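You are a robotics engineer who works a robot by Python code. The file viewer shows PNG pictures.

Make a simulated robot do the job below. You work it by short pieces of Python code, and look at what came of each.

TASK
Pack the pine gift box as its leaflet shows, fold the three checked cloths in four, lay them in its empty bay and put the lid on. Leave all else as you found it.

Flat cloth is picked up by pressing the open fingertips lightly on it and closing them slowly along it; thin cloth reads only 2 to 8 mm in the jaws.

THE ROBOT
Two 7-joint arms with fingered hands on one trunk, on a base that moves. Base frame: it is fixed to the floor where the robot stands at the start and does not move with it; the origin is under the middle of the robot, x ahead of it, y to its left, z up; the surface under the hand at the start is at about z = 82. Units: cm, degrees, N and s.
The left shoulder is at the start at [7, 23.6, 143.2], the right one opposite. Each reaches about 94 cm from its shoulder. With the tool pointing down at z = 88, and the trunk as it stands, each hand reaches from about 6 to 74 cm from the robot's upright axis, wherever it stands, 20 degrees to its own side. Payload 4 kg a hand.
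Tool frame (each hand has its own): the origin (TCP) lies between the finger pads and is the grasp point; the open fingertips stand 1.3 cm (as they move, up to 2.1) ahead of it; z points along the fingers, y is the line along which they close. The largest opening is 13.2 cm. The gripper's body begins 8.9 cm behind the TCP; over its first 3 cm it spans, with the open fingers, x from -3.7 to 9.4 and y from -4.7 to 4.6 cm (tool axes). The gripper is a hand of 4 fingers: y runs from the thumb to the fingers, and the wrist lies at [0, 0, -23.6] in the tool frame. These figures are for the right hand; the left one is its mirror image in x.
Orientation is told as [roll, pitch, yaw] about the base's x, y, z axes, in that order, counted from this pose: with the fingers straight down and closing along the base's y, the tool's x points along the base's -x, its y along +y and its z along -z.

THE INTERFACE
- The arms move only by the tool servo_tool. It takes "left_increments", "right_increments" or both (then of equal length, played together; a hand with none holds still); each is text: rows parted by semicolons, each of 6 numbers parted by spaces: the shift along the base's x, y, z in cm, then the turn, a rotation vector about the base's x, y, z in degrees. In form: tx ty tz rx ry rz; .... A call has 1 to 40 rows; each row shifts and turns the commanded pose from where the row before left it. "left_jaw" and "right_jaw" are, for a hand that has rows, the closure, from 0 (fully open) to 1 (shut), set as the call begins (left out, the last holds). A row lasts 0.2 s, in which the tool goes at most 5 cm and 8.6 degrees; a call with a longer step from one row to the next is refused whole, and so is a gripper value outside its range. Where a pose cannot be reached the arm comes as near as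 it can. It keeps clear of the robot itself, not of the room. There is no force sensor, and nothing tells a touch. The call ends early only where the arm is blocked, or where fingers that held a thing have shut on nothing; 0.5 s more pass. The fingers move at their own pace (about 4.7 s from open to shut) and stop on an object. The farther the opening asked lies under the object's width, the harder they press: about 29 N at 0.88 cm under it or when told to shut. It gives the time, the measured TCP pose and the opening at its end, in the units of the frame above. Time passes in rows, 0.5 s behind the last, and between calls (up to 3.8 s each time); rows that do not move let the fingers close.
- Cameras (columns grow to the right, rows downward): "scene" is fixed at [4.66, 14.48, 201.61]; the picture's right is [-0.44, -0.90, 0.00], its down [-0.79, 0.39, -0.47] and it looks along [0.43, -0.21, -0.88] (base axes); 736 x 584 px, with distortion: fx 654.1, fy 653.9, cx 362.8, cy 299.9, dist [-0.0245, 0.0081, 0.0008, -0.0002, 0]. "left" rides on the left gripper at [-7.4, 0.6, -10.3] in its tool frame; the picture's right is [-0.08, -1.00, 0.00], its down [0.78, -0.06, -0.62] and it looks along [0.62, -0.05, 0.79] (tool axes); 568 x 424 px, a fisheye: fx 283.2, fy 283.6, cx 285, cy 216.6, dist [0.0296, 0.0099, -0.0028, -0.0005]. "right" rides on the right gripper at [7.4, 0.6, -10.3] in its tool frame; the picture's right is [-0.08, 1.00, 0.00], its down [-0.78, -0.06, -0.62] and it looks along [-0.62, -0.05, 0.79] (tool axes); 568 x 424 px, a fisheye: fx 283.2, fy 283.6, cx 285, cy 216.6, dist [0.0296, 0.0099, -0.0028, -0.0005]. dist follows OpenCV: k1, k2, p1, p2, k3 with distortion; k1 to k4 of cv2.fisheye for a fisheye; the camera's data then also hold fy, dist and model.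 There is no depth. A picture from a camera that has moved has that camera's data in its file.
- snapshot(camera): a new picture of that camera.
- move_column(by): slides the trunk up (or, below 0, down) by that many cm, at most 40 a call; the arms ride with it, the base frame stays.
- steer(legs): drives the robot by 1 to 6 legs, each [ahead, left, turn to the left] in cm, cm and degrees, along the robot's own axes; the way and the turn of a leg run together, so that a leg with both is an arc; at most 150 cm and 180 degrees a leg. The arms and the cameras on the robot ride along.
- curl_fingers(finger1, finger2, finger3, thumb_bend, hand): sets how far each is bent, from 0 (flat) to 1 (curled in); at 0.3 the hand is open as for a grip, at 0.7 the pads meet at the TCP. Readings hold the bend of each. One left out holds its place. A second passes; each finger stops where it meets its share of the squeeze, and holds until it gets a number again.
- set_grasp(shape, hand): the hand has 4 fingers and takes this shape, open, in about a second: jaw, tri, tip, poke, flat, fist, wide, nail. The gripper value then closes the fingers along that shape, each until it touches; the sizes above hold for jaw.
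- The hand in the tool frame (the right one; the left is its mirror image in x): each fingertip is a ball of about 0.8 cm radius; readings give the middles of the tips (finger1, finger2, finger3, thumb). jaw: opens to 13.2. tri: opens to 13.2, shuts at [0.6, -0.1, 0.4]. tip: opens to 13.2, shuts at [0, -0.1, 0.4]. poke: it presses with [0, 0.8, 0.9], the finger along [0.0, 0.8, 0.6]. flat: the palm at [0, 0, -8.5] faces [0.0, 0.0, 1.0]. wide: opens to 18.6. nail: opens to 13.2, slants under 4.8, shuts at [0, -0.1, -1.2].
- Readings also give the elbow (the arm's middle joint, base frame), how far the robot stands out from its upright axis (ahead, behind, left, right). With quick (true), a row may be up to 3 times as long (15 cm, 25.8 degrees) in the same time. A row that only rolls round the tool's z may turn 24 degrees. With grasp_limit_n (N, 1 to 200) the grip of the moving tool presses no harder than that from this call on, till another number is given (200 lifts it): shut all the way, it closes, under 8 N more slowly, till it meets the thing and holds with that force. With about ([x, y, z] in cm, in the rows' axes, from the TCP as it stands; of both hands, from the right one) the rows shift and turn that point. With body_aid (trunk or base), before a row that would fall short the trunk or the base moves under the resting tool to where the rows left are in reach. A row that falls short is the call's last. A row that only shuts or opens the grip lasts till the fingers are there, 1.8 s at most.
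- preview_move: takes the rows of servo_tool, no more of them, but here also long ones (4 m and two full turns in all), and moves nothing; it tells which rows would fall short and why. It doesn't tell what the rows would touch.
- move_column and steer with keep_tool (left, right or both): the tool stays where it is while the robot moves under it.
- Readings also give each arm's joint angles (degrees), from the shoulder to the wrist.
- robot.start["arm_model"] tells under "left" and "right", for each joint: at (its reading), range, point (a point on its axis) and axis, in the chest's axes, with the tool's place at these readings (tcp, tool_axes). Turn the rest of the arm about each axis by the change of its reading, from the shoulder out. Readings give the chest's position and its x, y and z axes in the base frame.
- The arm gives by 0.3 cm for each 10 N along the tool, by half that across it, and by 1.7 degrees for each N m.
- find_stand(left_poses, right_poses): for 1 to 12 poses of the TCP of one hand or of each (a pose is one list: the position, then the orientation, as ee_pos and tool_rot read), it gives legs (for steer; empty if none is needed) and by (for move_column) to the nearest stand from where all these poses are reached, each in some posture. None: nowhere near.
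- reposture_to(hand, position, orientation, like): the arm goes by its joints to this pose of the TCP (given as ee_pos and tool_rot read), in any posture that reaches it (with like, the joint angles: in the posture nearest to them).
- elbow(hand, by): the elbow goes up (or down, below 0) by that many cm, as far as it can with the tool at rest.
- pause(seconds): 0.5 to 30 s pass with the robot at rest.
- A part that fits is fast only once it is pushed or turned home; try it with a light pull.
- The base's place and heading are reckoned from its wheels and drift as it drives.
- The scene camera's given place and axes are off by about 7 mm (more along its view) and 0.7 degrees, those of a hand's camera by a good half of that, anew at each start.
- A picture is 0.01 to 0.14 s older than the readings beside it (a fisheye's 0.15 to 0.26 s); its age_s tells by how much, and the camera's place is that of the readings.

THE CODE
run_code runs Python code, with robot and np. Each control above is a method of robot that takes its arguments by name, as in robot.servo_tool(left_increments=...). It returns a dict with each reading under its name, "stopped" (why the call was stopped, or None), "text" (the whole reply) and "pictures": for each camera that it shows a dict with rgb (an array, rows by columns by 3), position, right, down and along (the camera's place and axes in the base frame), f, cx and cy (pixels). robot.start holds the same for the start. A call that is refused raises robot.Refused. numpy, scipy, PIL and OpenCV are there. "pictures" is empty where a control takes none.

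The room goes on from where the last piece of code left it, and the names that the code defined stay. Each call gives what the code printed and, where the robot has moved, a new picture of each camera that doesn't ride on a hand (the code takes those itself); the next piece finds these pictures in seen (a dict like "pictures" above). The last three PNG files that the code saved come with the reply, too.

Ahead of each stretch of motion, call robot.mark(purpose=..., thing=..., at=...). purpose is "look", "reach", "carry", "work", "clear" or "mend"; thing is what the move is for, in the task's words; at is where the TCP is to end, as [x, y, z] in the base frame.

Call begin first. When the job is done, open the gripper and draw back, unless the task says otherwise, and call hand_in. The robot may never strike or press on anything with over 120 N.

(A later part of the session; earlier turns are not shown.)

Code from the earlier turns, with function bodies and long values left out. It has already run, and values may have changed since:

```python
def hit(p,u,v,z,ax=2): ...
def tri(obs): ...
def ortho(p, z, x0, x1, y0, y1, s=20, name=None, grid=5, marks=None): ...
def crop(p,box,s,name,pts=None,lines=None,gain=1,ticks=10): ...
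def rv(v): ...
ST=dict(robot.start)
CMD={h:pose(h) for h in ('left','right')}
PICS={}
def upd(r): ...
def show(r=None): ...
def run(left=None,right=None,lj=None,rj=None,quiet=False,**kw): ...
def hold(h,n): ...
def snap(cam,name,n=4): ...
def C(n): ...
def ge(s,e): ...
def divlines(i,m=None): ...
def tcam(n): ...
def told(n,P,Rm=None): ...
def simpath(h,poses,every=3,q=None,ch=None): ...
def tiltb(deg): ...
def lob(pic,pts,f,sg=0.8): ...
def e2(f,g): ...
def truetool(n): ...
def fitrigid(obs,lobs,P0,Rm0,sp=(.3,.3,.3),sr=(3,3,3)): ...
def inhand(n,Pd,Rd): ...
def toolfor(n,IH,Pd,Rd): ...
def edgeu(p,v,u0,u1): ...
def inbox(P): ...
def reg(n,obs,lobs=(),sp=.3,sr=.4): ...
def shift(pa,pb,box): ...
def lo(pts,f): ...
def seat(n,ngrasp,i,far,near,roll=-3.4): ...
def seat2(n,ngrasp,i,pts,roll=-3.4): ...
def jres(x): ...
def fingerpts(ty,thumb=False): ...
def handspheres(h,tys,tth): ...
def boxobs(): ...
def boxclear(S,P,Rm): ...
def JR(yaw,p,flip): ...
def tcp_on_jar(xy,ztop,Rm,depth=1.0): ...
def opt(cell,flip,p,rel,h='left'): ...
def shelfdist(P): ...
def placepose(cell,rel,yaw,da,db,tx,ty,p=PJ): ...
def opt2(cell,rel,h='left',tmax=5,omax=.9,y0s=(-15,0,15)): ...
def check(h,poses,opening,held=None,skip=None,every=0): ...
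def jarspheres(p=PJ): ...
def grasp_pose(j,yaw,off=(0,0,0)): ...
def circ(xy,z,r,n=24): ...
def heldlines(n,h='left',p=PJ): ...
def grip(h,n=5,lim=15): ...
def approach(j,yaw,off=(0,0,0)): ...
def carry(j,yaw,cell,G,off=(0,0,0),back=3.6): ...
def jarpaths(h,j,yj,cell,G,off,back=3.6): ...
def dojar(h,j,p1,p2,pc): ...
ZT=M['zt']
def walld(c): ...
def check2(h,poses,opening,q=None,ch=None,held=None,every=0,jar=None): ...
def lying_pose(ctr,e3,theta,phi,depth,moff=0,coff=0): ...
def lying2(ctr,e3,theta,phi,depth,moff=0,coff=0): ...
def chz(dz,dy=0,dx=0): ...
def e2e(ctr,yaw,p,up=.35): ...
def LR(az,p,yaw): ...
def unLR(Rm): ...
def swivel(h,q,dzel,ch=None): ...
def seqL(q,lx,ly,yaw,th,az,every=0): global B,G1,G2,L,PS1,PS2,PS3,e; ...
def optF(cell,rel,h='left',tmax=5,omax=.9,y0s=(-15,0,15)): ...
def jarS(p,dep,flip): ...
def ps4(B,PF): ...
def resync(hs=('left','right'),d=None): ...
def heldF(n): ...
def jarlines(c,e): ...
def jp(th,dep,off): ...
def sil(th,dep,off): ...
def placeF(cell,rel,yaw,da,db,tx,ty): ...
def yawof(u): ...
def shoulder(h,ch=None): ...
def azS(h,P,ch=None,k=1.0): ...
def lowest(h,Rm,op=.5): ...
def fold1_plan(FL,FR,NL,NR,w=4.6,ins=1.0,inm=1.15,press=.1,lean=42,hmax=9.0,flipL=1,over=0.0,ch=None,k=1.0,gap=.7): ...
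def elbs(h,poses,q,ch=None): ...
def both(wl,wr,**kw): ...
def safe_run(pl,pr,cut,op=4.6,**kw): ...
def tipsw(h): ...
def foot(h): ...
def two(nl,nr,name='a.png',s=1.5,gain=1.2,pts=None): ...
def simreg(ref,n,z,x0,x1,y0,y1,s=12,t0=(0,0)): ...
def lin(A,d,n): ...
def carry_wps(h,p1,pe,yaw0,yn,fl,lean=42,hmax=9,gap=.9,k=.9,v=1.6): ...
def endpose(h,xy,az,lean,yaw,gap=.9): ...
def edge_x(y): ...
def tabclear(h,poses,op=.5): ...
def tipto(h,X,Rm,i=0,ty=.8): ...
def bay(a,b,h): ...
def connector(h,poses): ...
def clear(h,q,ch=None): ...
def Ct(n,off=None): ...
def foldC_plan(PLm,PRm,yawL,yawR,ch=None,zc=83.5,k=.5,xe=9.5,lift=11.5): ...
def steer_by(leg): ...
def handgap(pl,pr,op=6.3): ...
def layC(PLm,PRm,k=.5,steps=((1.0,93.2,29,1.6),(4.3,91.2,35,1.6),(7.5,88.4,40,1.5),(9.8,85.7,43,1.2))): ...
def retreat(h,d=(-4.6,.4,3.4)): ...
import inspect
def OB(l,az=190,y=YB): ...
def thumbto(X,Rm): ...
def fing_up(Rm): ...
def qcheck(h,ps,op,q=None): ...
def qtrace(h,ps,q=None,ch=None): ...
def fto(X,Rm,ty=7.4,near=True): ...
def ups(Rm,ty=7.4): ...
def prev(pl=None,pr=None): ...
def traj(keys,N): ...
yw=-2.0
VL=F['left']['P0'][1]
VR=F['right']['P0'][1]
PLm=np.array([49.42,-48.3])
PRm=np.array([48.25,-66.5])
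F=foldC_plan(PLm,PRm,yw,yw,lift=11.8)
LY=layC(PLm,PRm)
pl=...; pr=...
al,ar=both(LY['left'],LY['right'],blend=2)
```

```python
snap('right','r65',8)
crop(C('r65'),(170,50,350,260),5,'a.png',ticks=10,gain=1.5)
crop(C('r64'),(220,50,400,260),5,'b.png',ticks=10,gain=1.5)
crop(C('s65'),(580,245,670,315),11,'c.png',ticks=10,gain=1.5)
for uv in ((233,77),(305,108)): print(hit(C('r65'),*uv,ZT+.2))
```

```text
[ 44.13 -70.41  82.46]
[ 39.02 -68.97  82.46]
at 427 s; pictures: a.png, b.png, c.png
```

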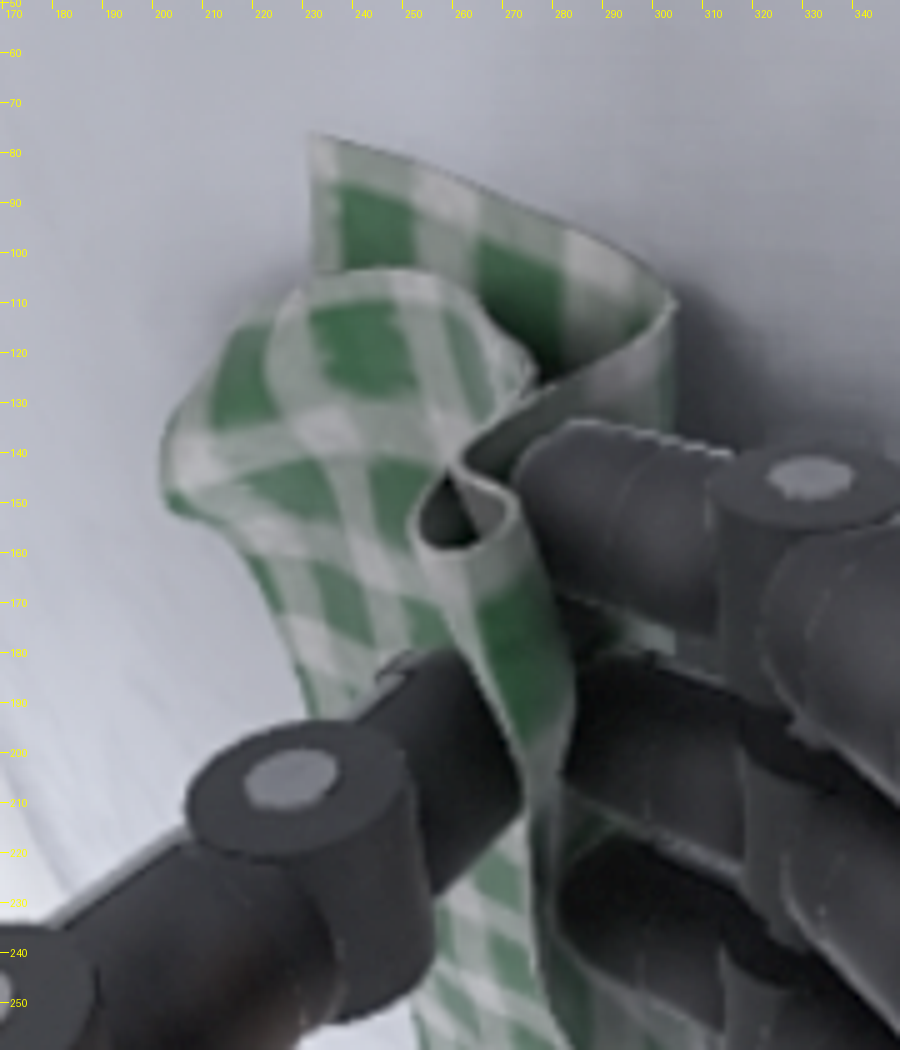

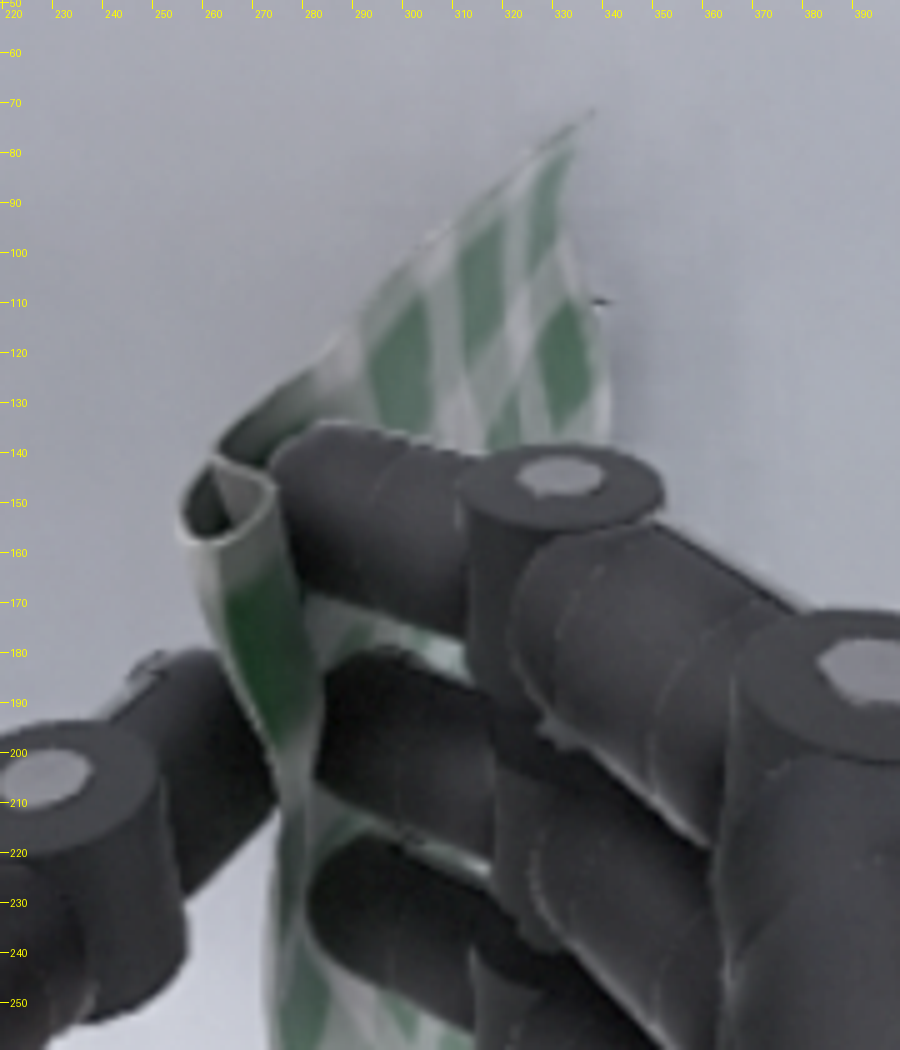

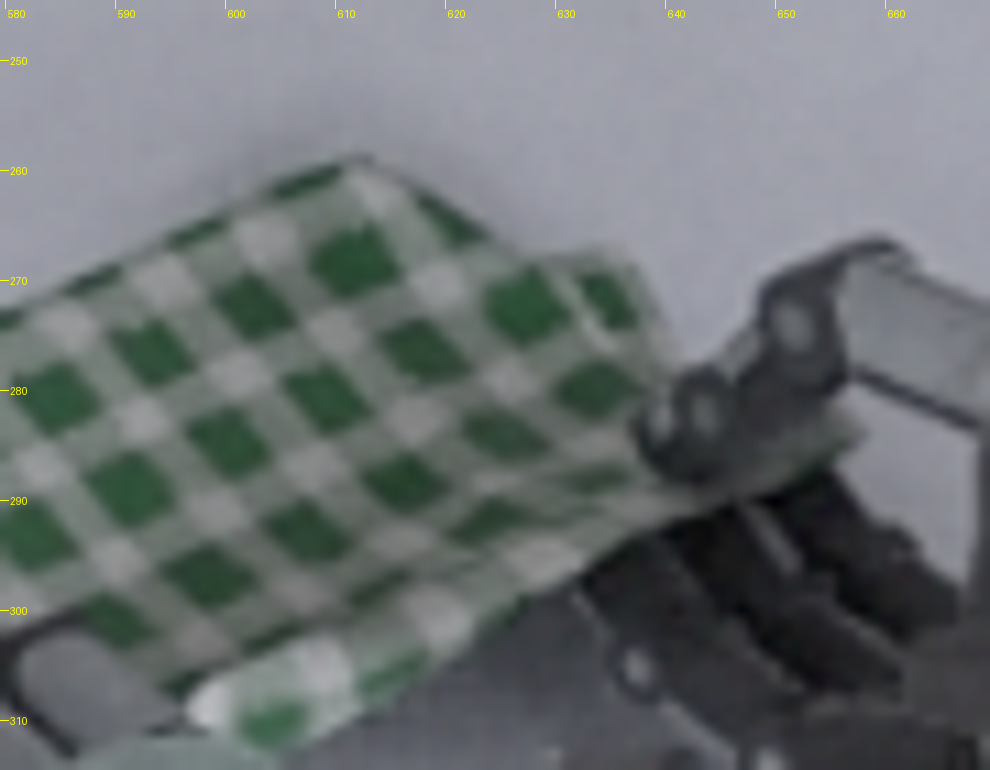

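```python
for y in (-69,-70,-68): print(y,hit(C('r64'),338,72,y,1),hit(C('r64'),340,110,y,1),hit(C('r64'),262,142,y,1),hit(C('r64'),264,158,y,1))
for y in (-69.5,-68.5): print(y,[np.round(hit(C('r65'),*uv,y,1),1) for uv in ((260,143),(260,159),(305,110),(277,123),(245,103),(215,118),(201,145))])
print(tri([(C('r65'),201,147),(C('s65'),612,259)]))
print([ (k,np.round(v['tool'][0],1).tolist()) for k,v in PICS.items() if k[0]=='r' and 'tool' in v and k[1:].isdigit() and 40<=int(k[1:])<50])
```

```text
-69 [ 49.46 -69.    80.24] [ 46.83 -69.    90.28] [ 49.28 -69.    94.59] [ 48.46 -69.    95.98]
-70 [ 48.16 -70.    85.11] [ 46.06 -70.    93.13] [ 48.02 -70.    96.57] [ 47.36 -70.    97.69]
-68 [ 50.76 -68.    75.36] [ 47.6  -68.    87.43] [ 50.54 -68.    92.6 ] [ 49.55 -68.    94.27]
-69.5 [array([ 37.4, -69.5,  86.9]), array([ 36.6, -69.5,  87.7]), array([ 37.9, -69.5,  83.8]), array([ 38. , -69.5,  85.3]), array([ 41.6, -69.5,  83.9]), array([ 41.6, -69.5,  85.8]), array([ 39.7, -69.5,  87.9])]
-68.5 [array([ 39.1, -68.5,  85.5]), array([ 38.1, -68.5,  86.5]), array([ 39.7, -68.5,  81.7]), array([ 39.9, -68.5,  83.6]), array([ 44.4, -68.5,  81.9]), array([ 44.4, -68.5,  84.3]), array([ 41.9, -68.5,  86.8])]
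(array([ 48.4 , -65.47,  83.76]), [0.04, 0.04])
[]
at 427 s; pictures: none, as the robot has not moved
```

```python
print(hit(C('r58'),377,228,ZT),hit(C('r58'),352,95,ZT),hit(C('r61'),100,175,ZT))
def rotabout(A,c,ang,d):
    Rz=rv([0,0,ang]); return (c+Rz@(A[0]-c)+np.array(d),Rz@A[1])
cR=CMD['right'][0].copy()
for ang,d in ((0,[0,-17,0]),(-15,[0,-15.5,0]),(-15,[2,-15.5,0])):
    al,ar=both([rotabout(CMD['left'],cR,ang,d)+(2.2,)],[rotabout(CMD['right'],cR,ang,d)+(2.2,)],blend=3)
    print(ang,len(al),al[-1][0],ar[-1][0],qtrace('left',al)[1],qtrace('right',ar)[1],prev(al,ar))
```

```text
[ 47.53 -82.48  82.26] [ 37.32 -81.98  82.26] [ 57.54 -81.5   82.26]
0 11 [ 39.64 -64.67  85.9 ] [ 38.47 -82.87  85.7 ] {'q2min': 0, 'lim': 23, 'shelf': 21.6, 'ik': np.float64(0.0), 'end': [29, 0, -105, 78, 37, -64, 69]} {'q2min': 46, 'lim': 33, 'shelf': 24.8, 'ik': np.float64(0.0), 'end': [-7, 68, -63, 107, 27, -27, -110]} every row is in reach
-15 11 [ 44.31 -64.09  85.9 ] [ 38.47 -81.37  85.7 ] {'q2min': 8, 'lim': 31, 'shelf': 18.0, 'ik': np.float64(0.0), 'end': [32, 8, -96, 81, 13, -51, 72]} {'q2min': 46, 'lim': 33, 'shelf': 24.8, 'ik': np.float64(0.0), 'end': [-10, 59, -60, 109, 37, -41, -113]} every row is in reach
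-15 12 [ 46.31 -64.09  85.9 ] [ 40.47 -81.37  85.7 ] {'q2min': 7, 'lim': 30, 'shelf': 16.4, 'ik': np.float64(0.0), 'end': [33, 7, -94, 79, 10, -49, 73]} {'q2min': 46, 'lim': 34, 'shelf': 24.8, 'ik': np.float64(0.0), 'end': [-8, 59, -59, 108, 33, -42, -111]} every row is in reach
at 427 s; pictures: scene
```

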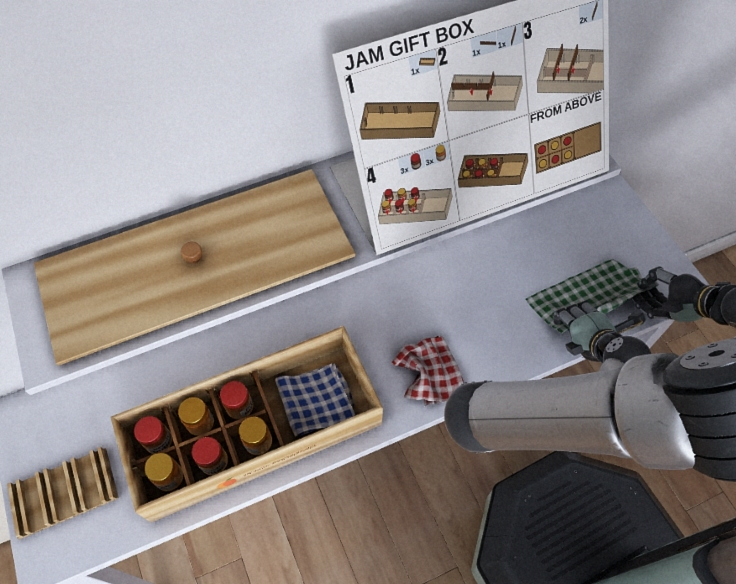

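```python
L0,R0=CMD['left'],CMD['right']
al,ar=both([rotabout(L0,cR,-15,[0,-17.0,0])+(2.3,)],[rotabout(R0,cR,-15,[0,-17.0,0])+(2.3,)],blend=3)
print(prev(al,ar))
robot.mark(purpose='mend',thing='green checked cloth',at=ar[-1][0].tolist())
run(left=al,right=ar)
snap('left','l66'); snap('right','r66'); snap('scene','s66')
crop(C('r66'),(140,20,380,260),4,'a.png',ticks=10,gain=1.4)
crop(C('s66'),(580,190,736,330),7,'b.png',ticks=10,gain=1.4)
```

```text
every row is in reach
Traceback (most recent call last):
  File "code7", line 52, in run
    if not quiet: show()
                  ~~~~^^
  File "code7", line 33, in show
    P,Rm=pose(h); print(h,P,ST[h+'_tool_rot'],'open',ST[h+'_opening'],'err',P-CMD[h][0],round(np.degrees(Rot.from_matrix(Rm@CMD[h][1].T).magnitude()),1),'q',ST[h+'_joint angles'],'elb',ST[h+'_elbow'])
         ~~~~^^^
  File "code6", line 28, in pose
    st=st or ST; return np.array(st[h+'_ee_pos'],float),RM(*st[h+'_tool_rot'])
                                                        ~~^^^^^^^^^^^^^^^^^^^^
  File "code6", line 4, in RM
    def RM(r,p,y): return Rot.from_euler('xyz',[r,p,y],degrees=True).as_matrix()@R0
                          ~~~~~~~~~~~~~~~~~~~~~~~~~~~~~~~~~~~~~~~~~~~~~~~~~~~~~~^~~
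ValueError: setting an array element with a sequence. The requested array has an inhomogeneous shape after 2 dimensions. The detected shape was (2, 3) + inhomogeneous part.
at 430 s; pictures: scene
```

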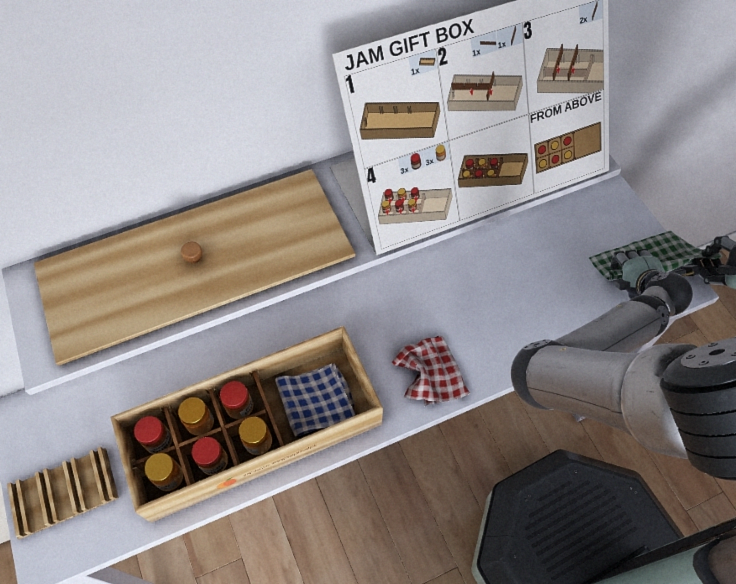

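```python
Lh0,Rh0=L0,R0
R0=np.diag([-1.,1,-1])
used=set()
def names(c):
    s=set(c.co_names)
    for k in c.co_consts:
        if hasattr(k,'co_names'): s|=names(k)
    return s
for k,v in list(globals().items()):
    if inspect.isfunction(v) and v.__globals__ is globals(): used|=names(v.__code__)
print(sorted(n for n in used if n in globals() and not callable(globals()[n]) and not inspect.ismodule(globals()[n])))
show()
snap('left','l66'); snap('right','r66'); snap('scene','s66')
crop(C('r66'),(140,20,380,260),4,'a.png',ticks=10,gain=1.4)
crop(C('s66'),(580,190,736,330),7,'b.png',ticks=10,gain=1.4)
```

```text
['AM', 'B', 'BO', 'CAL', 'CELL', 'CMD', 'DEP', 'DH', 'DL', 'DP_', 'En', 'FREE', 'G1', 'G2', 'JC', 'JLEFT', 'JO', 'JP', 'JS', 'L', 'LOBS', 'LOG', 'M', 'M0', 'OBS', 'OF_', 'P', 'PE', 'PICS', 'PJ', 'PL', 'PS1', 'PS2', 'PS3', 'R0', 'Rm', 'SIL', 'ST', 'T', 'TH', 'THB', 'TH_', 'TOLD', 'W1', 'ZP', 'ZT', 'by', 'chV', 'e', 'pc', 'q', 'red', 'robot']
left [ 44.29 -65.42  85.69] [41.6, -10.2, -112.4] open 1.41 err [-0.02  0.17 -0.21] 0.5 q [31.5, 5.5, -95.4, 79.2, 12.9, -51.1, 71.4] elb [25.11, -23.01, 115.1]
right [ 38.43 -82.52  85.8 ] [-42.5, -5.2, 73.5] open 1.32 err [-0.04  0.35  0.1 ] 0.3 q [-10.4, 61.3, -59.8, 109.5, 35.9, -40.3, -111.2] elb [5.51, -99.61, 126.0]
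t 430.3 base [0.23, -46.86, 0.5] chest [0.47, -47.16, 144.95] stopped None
at 431 s; pictures: a.png, b.png
```

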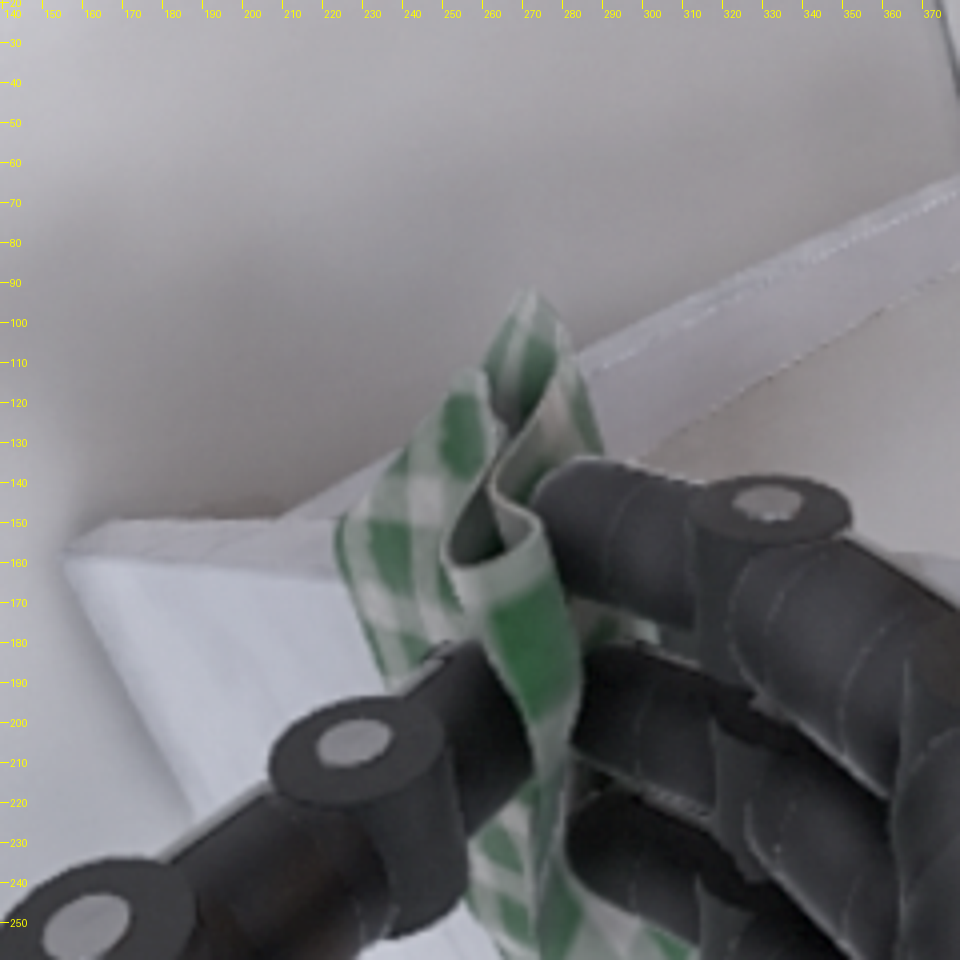

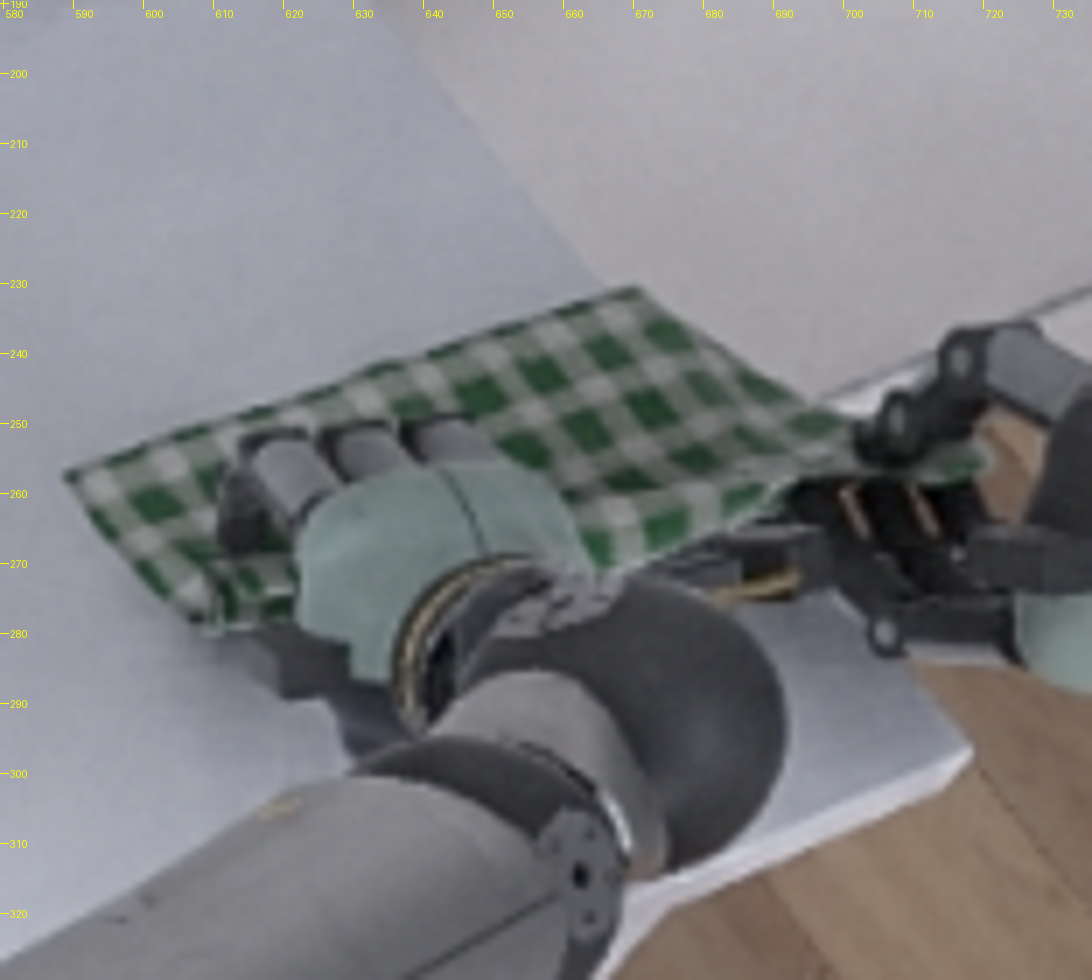

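```python
snap('right','r66',12); snap('left','l66',8)
crop(C('r66'),(210,80,310,200),9,'a.png',ticks=10,gain=1.35)
crop(C('l66'),(150,0,400,290),3.5,'b.png',ticks=20,gain=1.3)
for y in (-82,-83,-84,-85,-86): print(y,[np.round(hit(C('r66'),*uv,y,1),1) for uv in ((224,152),(257,112),(273,93))])
print(tri([(C('r66'),224,152),(C('s66'),670,231)]))
```

```text
-82 [array([ 56.1, -82. ,  78.1]), array([ 71.2, -82. ,  60.7]), array([ 90.6, -82. ,  38.7])]
-83 [array([ 51.7, -83. ,  80.3]), array([ 64.4, -83. ,  65.8]), array([ 80.6, -83. ,  47.3])]
-84 [array([ 47.3, -84. ,  82.6]), array([ 57.6, -84. ,  70.8]), array([ 70.7, -84. ,  55.8])]
-85 [array([ 42.9, -85. ,  84.9]), array([ 50.7, -85. ,  75.8]), array([ 60.8, -85. ,  64.4])]
-86 [array([ 38.5, -86. ,  87.1]), array([ 43.9, -86. ,  80.9]), array([ 50.9, -86. ,  72.9])]
(array([ 49.43, -83.39,  81.35]), [0.18, 0.18])
at 431 s; pictures: a.png, b.png
```

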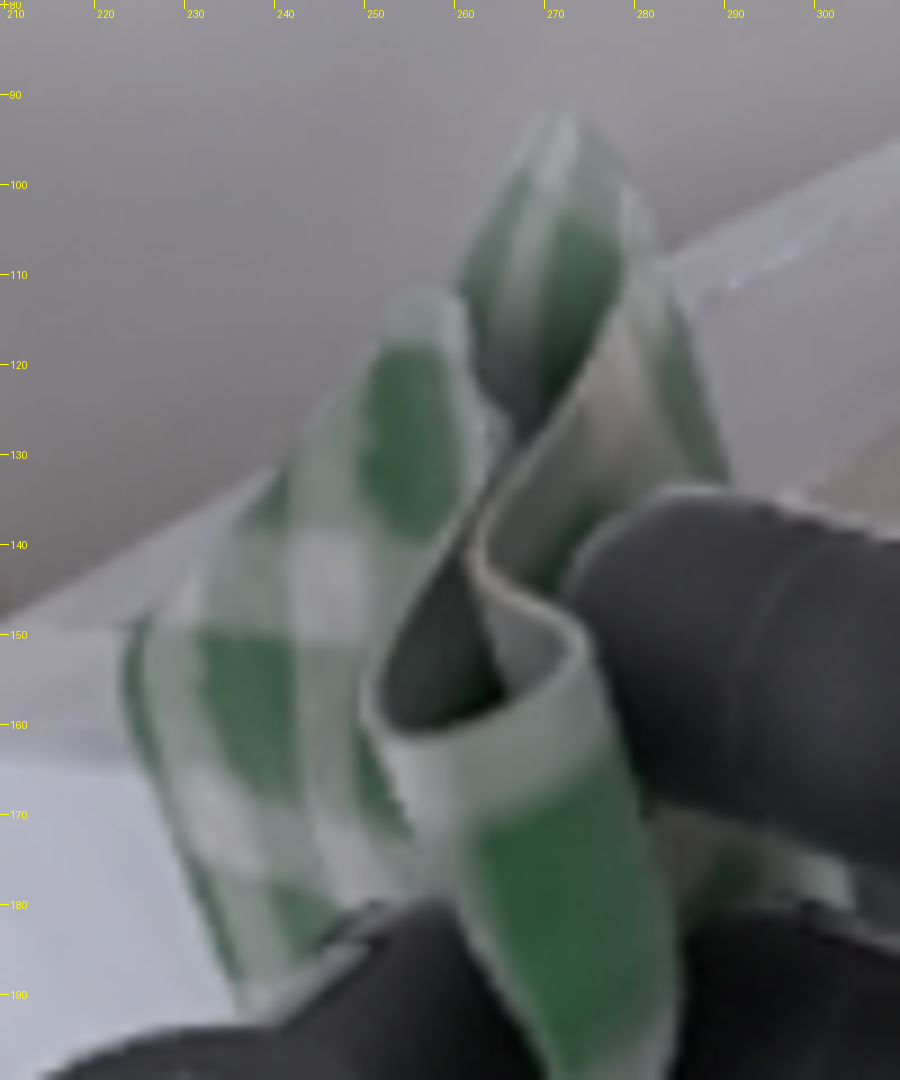

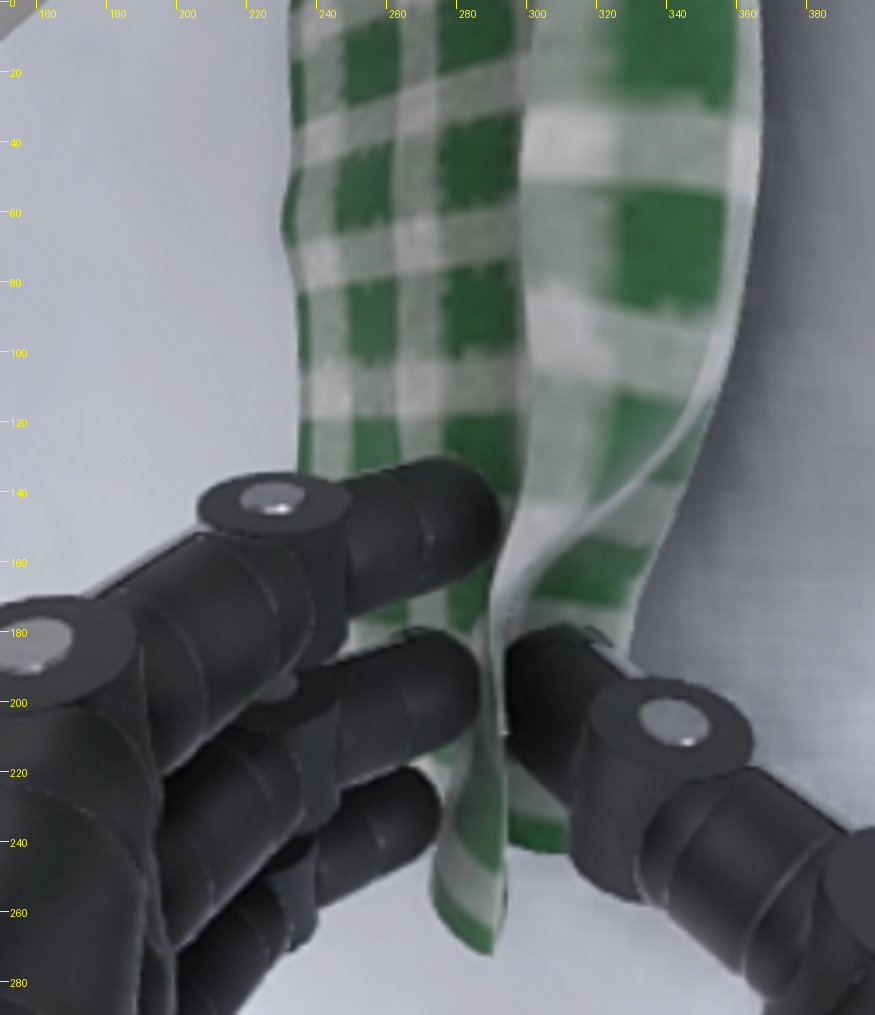

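```python
dd=np.array([3.2,-1.6,.5])
al,ar=both([(CMD['left'][0]+dd,None,1.2)],[(CMD['right'][0]+dd,None,1.2)],blend=2)
print(prev(al,ar))
run(left=al,right=ar)
snap('right','r67',8); snap('scene','s67')
crop(C('r67'),(190,60,320,210),7,'a.png',ticks=10,gain=1.35)
crop(C('s67'),(580,190,736,330),7,'b.png',ticks=10,gain=1.4)
```

```text
every row is in reach
left [ 47.48 -67.02  86.22] [41.6, -10.2, -112.4] open 1.41 err [-0.03  0.17 -0.18] 0.5 q [32.9, 2.3, -91.7, 73.9, 7.5, -49.1, 73.0] elb [26.01, -24.98, 115.7]
right [ 41.66 -84.11  86.26] [-42.5, -5.2, 73.5] open 1.32 err [-0.01  0.36  0.06] 0.3 q [-7.2, 62.6, -57.1, 107.7, 27.9, -40.4, -105.8] elb [6.78, -100.08, 126.6]
t 432.3 base [0.23, -46.85, 0.5] chest [0.5, -47.17, 144.96] stopped None
at 432 s; pictures: scene, a.png, b.png
```

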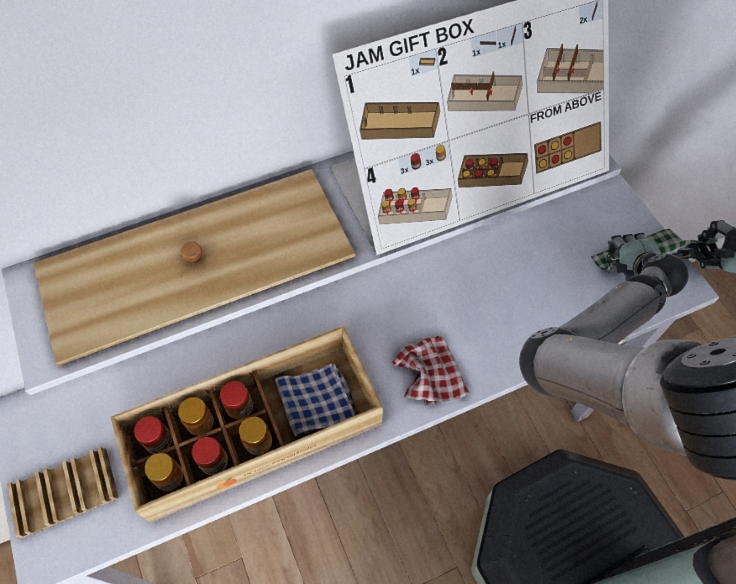

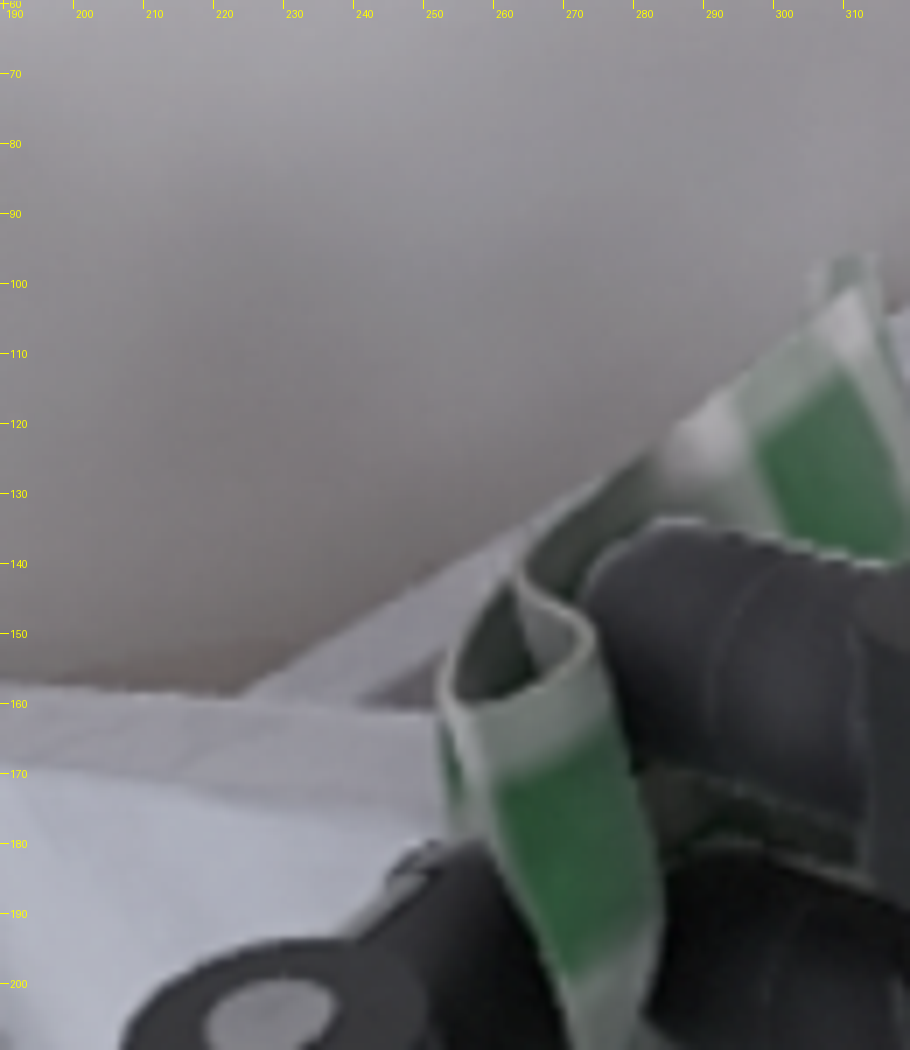

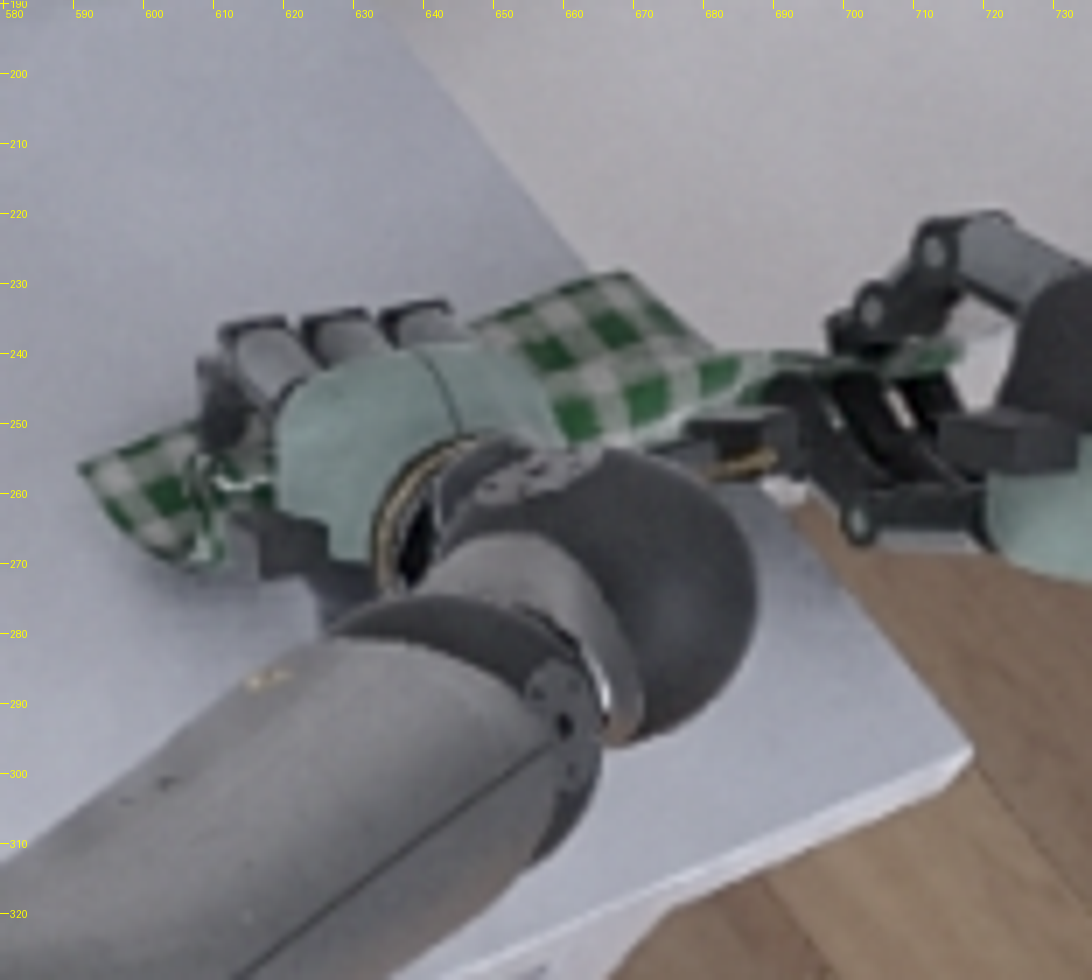

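```python
A1=[rotabout(X,cR,-13,[.8,-16.0,.1])+(1.4,) for X in (Lh0,Rh0)]
A2=[rotabout(X,cR,-6,[0,-7.5,0])+(1.8,) for X in (Lh0,Rh0)]
A3=[rotabout(X,cR,0,[0,1.5,0])+(2.2,) for X in (Lh0,Rh0)]
al,ar=both([A1[0],A2[0],A3[0]],[A1[1],A2[1],A3[1]],blend=2)
print(len(al),prev(al,ar),qtrace('left',al)[1])
run(left=al,right=ar)
snap('left','l68'); snap('right','r68',8); snap('scene','s68')
crop(C('r68'),(150,50,350,260),5,'a.png',ticks=10,gain=1.35)
ortho(C('s68'),ZT+.3,30,62,-78,-38,25,'b.png',grid=2)
```

```text
15 every row is in reach {'q2min': 3, 'lim': 26, 'shelf': 15.6, 'ik': np.float64(0.0), 'end': [33, 28, -111, 101, 43, -58, 68]}
left [ 39.62 -45.95  85.76] [41.7, -10.4, -97.7] open 1.41 err [-0.02  0.22 -0.14] 0.6 q [33.3, 28.0, -111.8, 101.5, 42.9, -57.4, 68.6] elb [23.7, -9.5, 117.7]
right [ 38.45 -64.01  85.8 ] [-42.6, -5.4, 88.2] open 1.32 err [-0.02  0.36  0.1 ] 0.2 q [-5.0, 42.5, -67.8, 109.9, 43.6, -43.2, -138.3] elb [6.19, -91.8, 117.49]
t 435.9 base [0.23, -46.86, 0.5] chest [0.45, -47.01, 145.03] stopped None
at 436 s; pictures: scene, a.png, b.png
```

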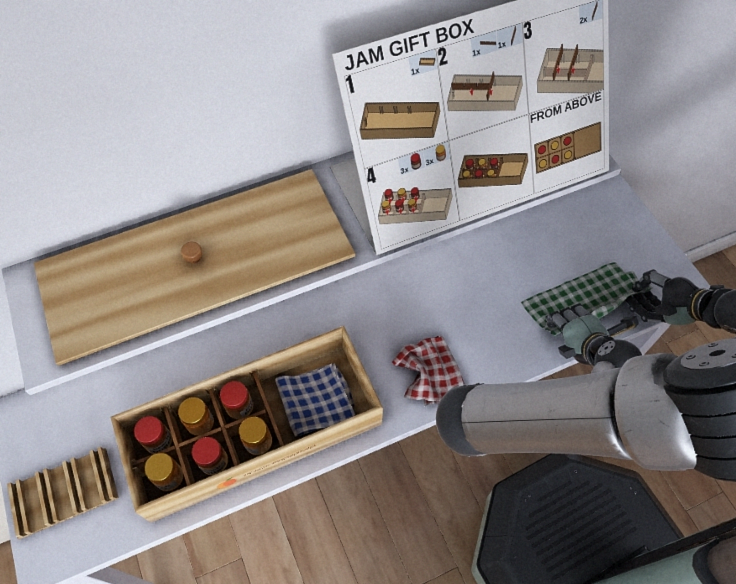

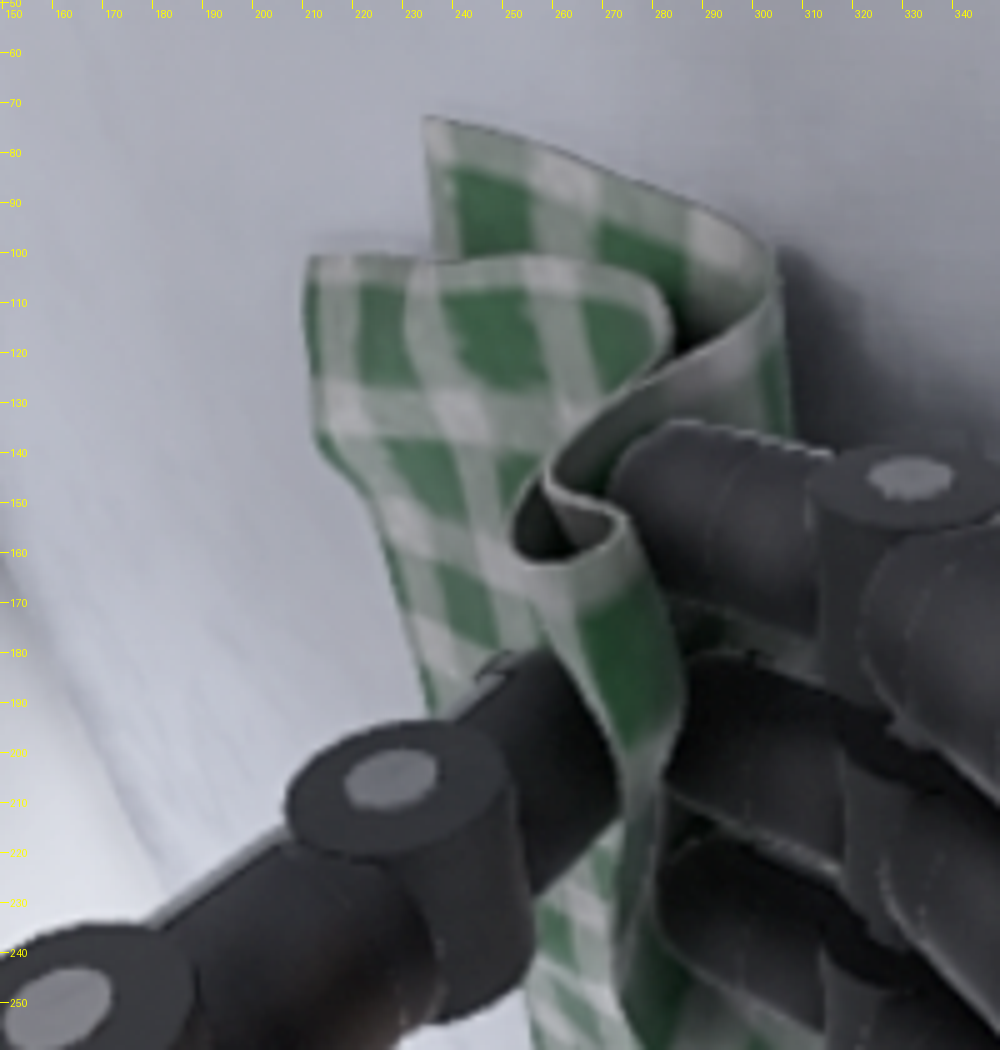

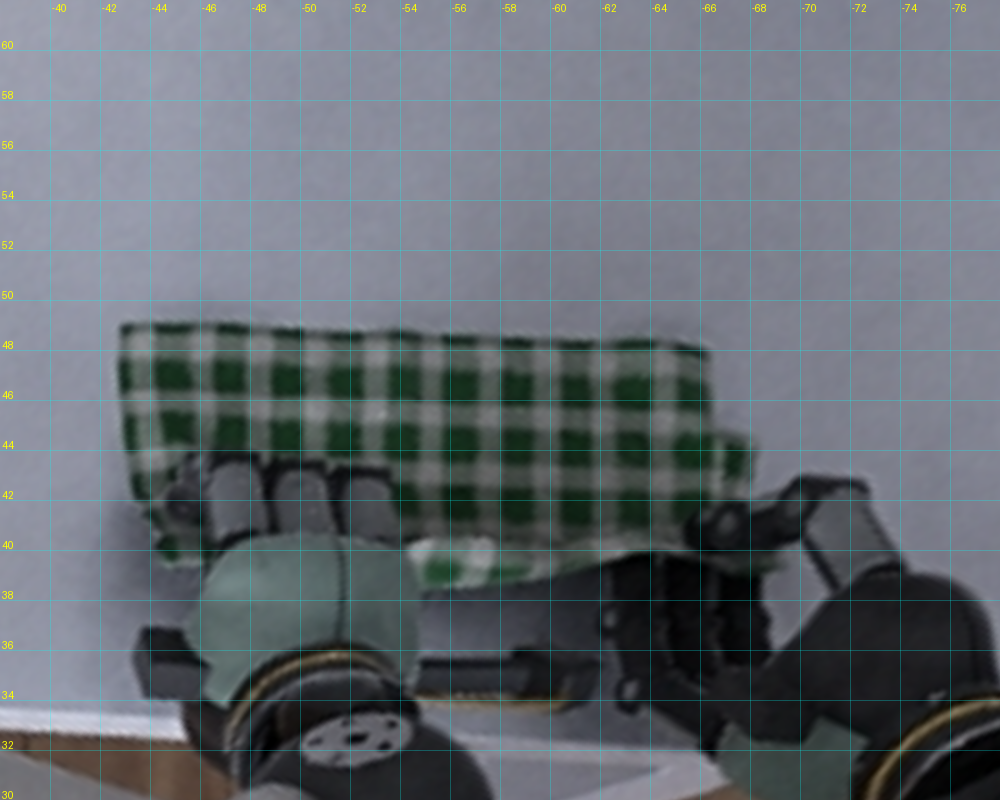

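```python
crop(C('l68'),(150,0,420,300),3.5,'a.png',ticks=20,gain=1.35)
crop(C('s68'),(510,250,660,350),8,'b.png',ticks=10,gain=1.4)
print([k for k in PICS])
```

```text
['l0', 'r0', 's0', 'l1', 's1', 'l2', 'l3', 'l4', 'l5', 's2', 'l6', 's3', 'l7', 's4', 'l8', 'l9', 'l10', 'l11', 's5', 'l12', 'l13', 'l14', 'l15', 'l16', 'l17', 'l18', 'l19', 'l20', 'l21', 'l22', 'l23', 'l24', 'l25', 'l26', 'l27', 'l28', 'l29', 'l30', 's6', 'l31', 'l32', 'l33', 'l34', 'l35', 'l36', 'r1', 'r2', 'r3', 'r4', 's7', 'r5', 's8', 'r6', 'r7', 'r8', 'r9', 'r10', 's9', 's_now', 's_cloth0', 'r_cloth0', 'l_fj', 'l_fj2', 'l_fj3', 'l_fj4', 'l_fj5', 'l_fj6', 'l_fj7', 'l_fj8', 'l_fj9', 's10', 'r11', 's11', 's12', 'r13', 's13', 'r14', 's14', 'r15', 'r16', 'r17', 'r18', 'r19', 'r20', 's20', 'r21', 's21', 's22', 's23', 's26', 's27', 'r28', 'r29', 'r30', 'r31', 's31', 'r32', 's32', 'r33', 's33', 's34', 's36', 'l37', 's37', 'l38', 's38', 'l39', 's39', 's50', 'l50', 'r50', 'l51', 'r51', 'l52', 'r52', 's52', 'l53', 's53', 'l54', 's54', 'l55', 's55', 'l56', 's56', 'r56', 'l57', 'r57', 'l58', 'r58', 'l59', 'r59', 's59', 'l60', 'r60', 's60', 'l61', 'r61', 's61', 'l62', 'r62', 's62', 'l63', 'r63', 'l64', 'r64', 's64', 'l65', 'r65', 's65', 'l66', 'r66', 's66', 'r67', 's67', 'l68', 'r68', 's68']
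at 436 s; pictures: a.png, b.png
```

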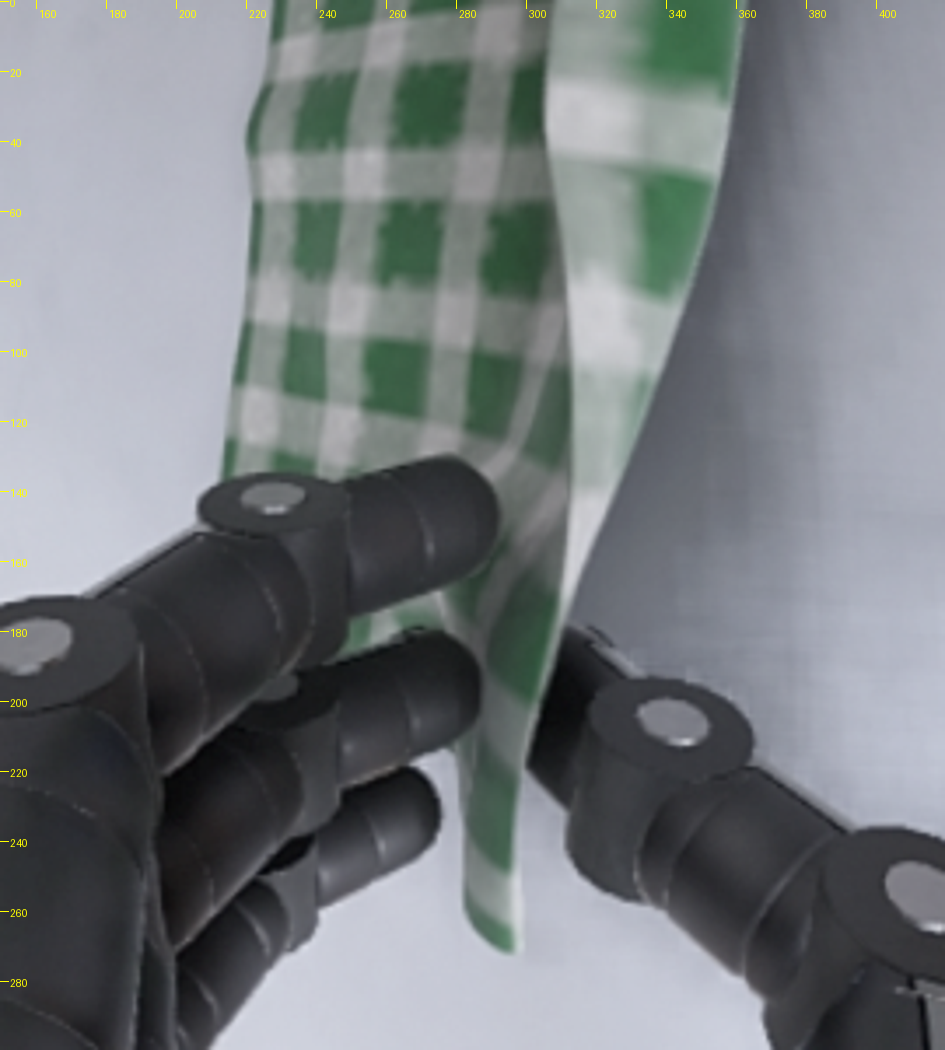

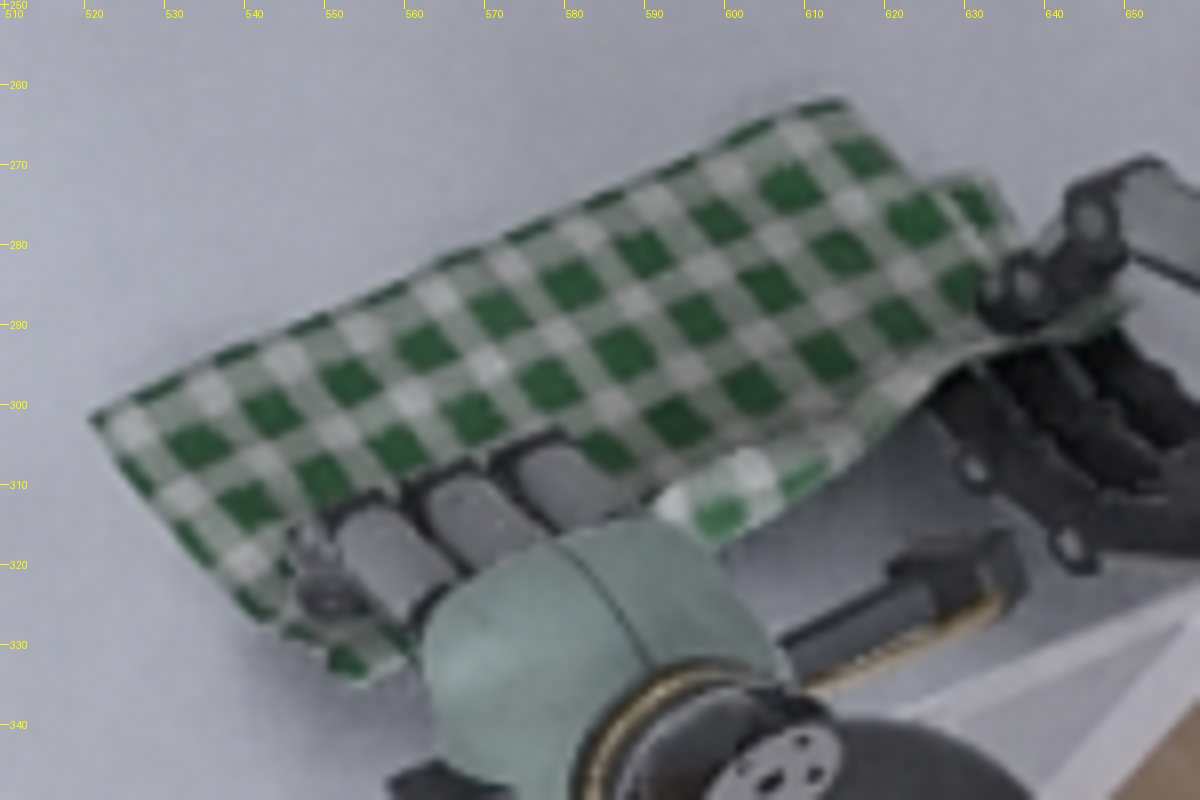

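```python
al,ar=both([(CMD['left'][0]+[-1.7,.1,-.8],None,.8)],[(CMD['right'][0]+[-1.7,.1,-.35],None,.8)],blend=2)
def retreat_from(A,d=(-4.6,.4,3.4)): return [(A[0]+np.array(d)*t+[0,0,u],A[1]) for t,u in ((.03,.1),(.12,.15),(.3,.1),(.55,0),(.8,0),(1,0))]
bl=retreat_from(al[-1],(-4.0,.4,3.8)); br=retreat_from(ar[-1],(-4.0,-.4,3.8))
print(prev(al+bl,ar+br)); print(qcheck('left',al+bl,3.6)[1],qcheck('right',ar+br,3.6)[1])
```

```text
every row is in reach
{'shelf': (22.1, 0), 'box': (26.5, 0), 'wall': (28.4, 0), 'table': (-0.2, 4), 'jars': (55.9, 0), 'ik': (0.0, 10), 'q6': (61, 10), 'lim': (14.8, 10)} {'shelf': (24.3, 0), 'box': (55.9, 0), 'wall': (28.5, 0), 'table': (-0.0, 3), 'jars': (76.2, 0), 'ik': (0.0, 10), 'q6': (43, 1), 'lim': (23.5, 10)}
at 436 s; pictures: scene
```

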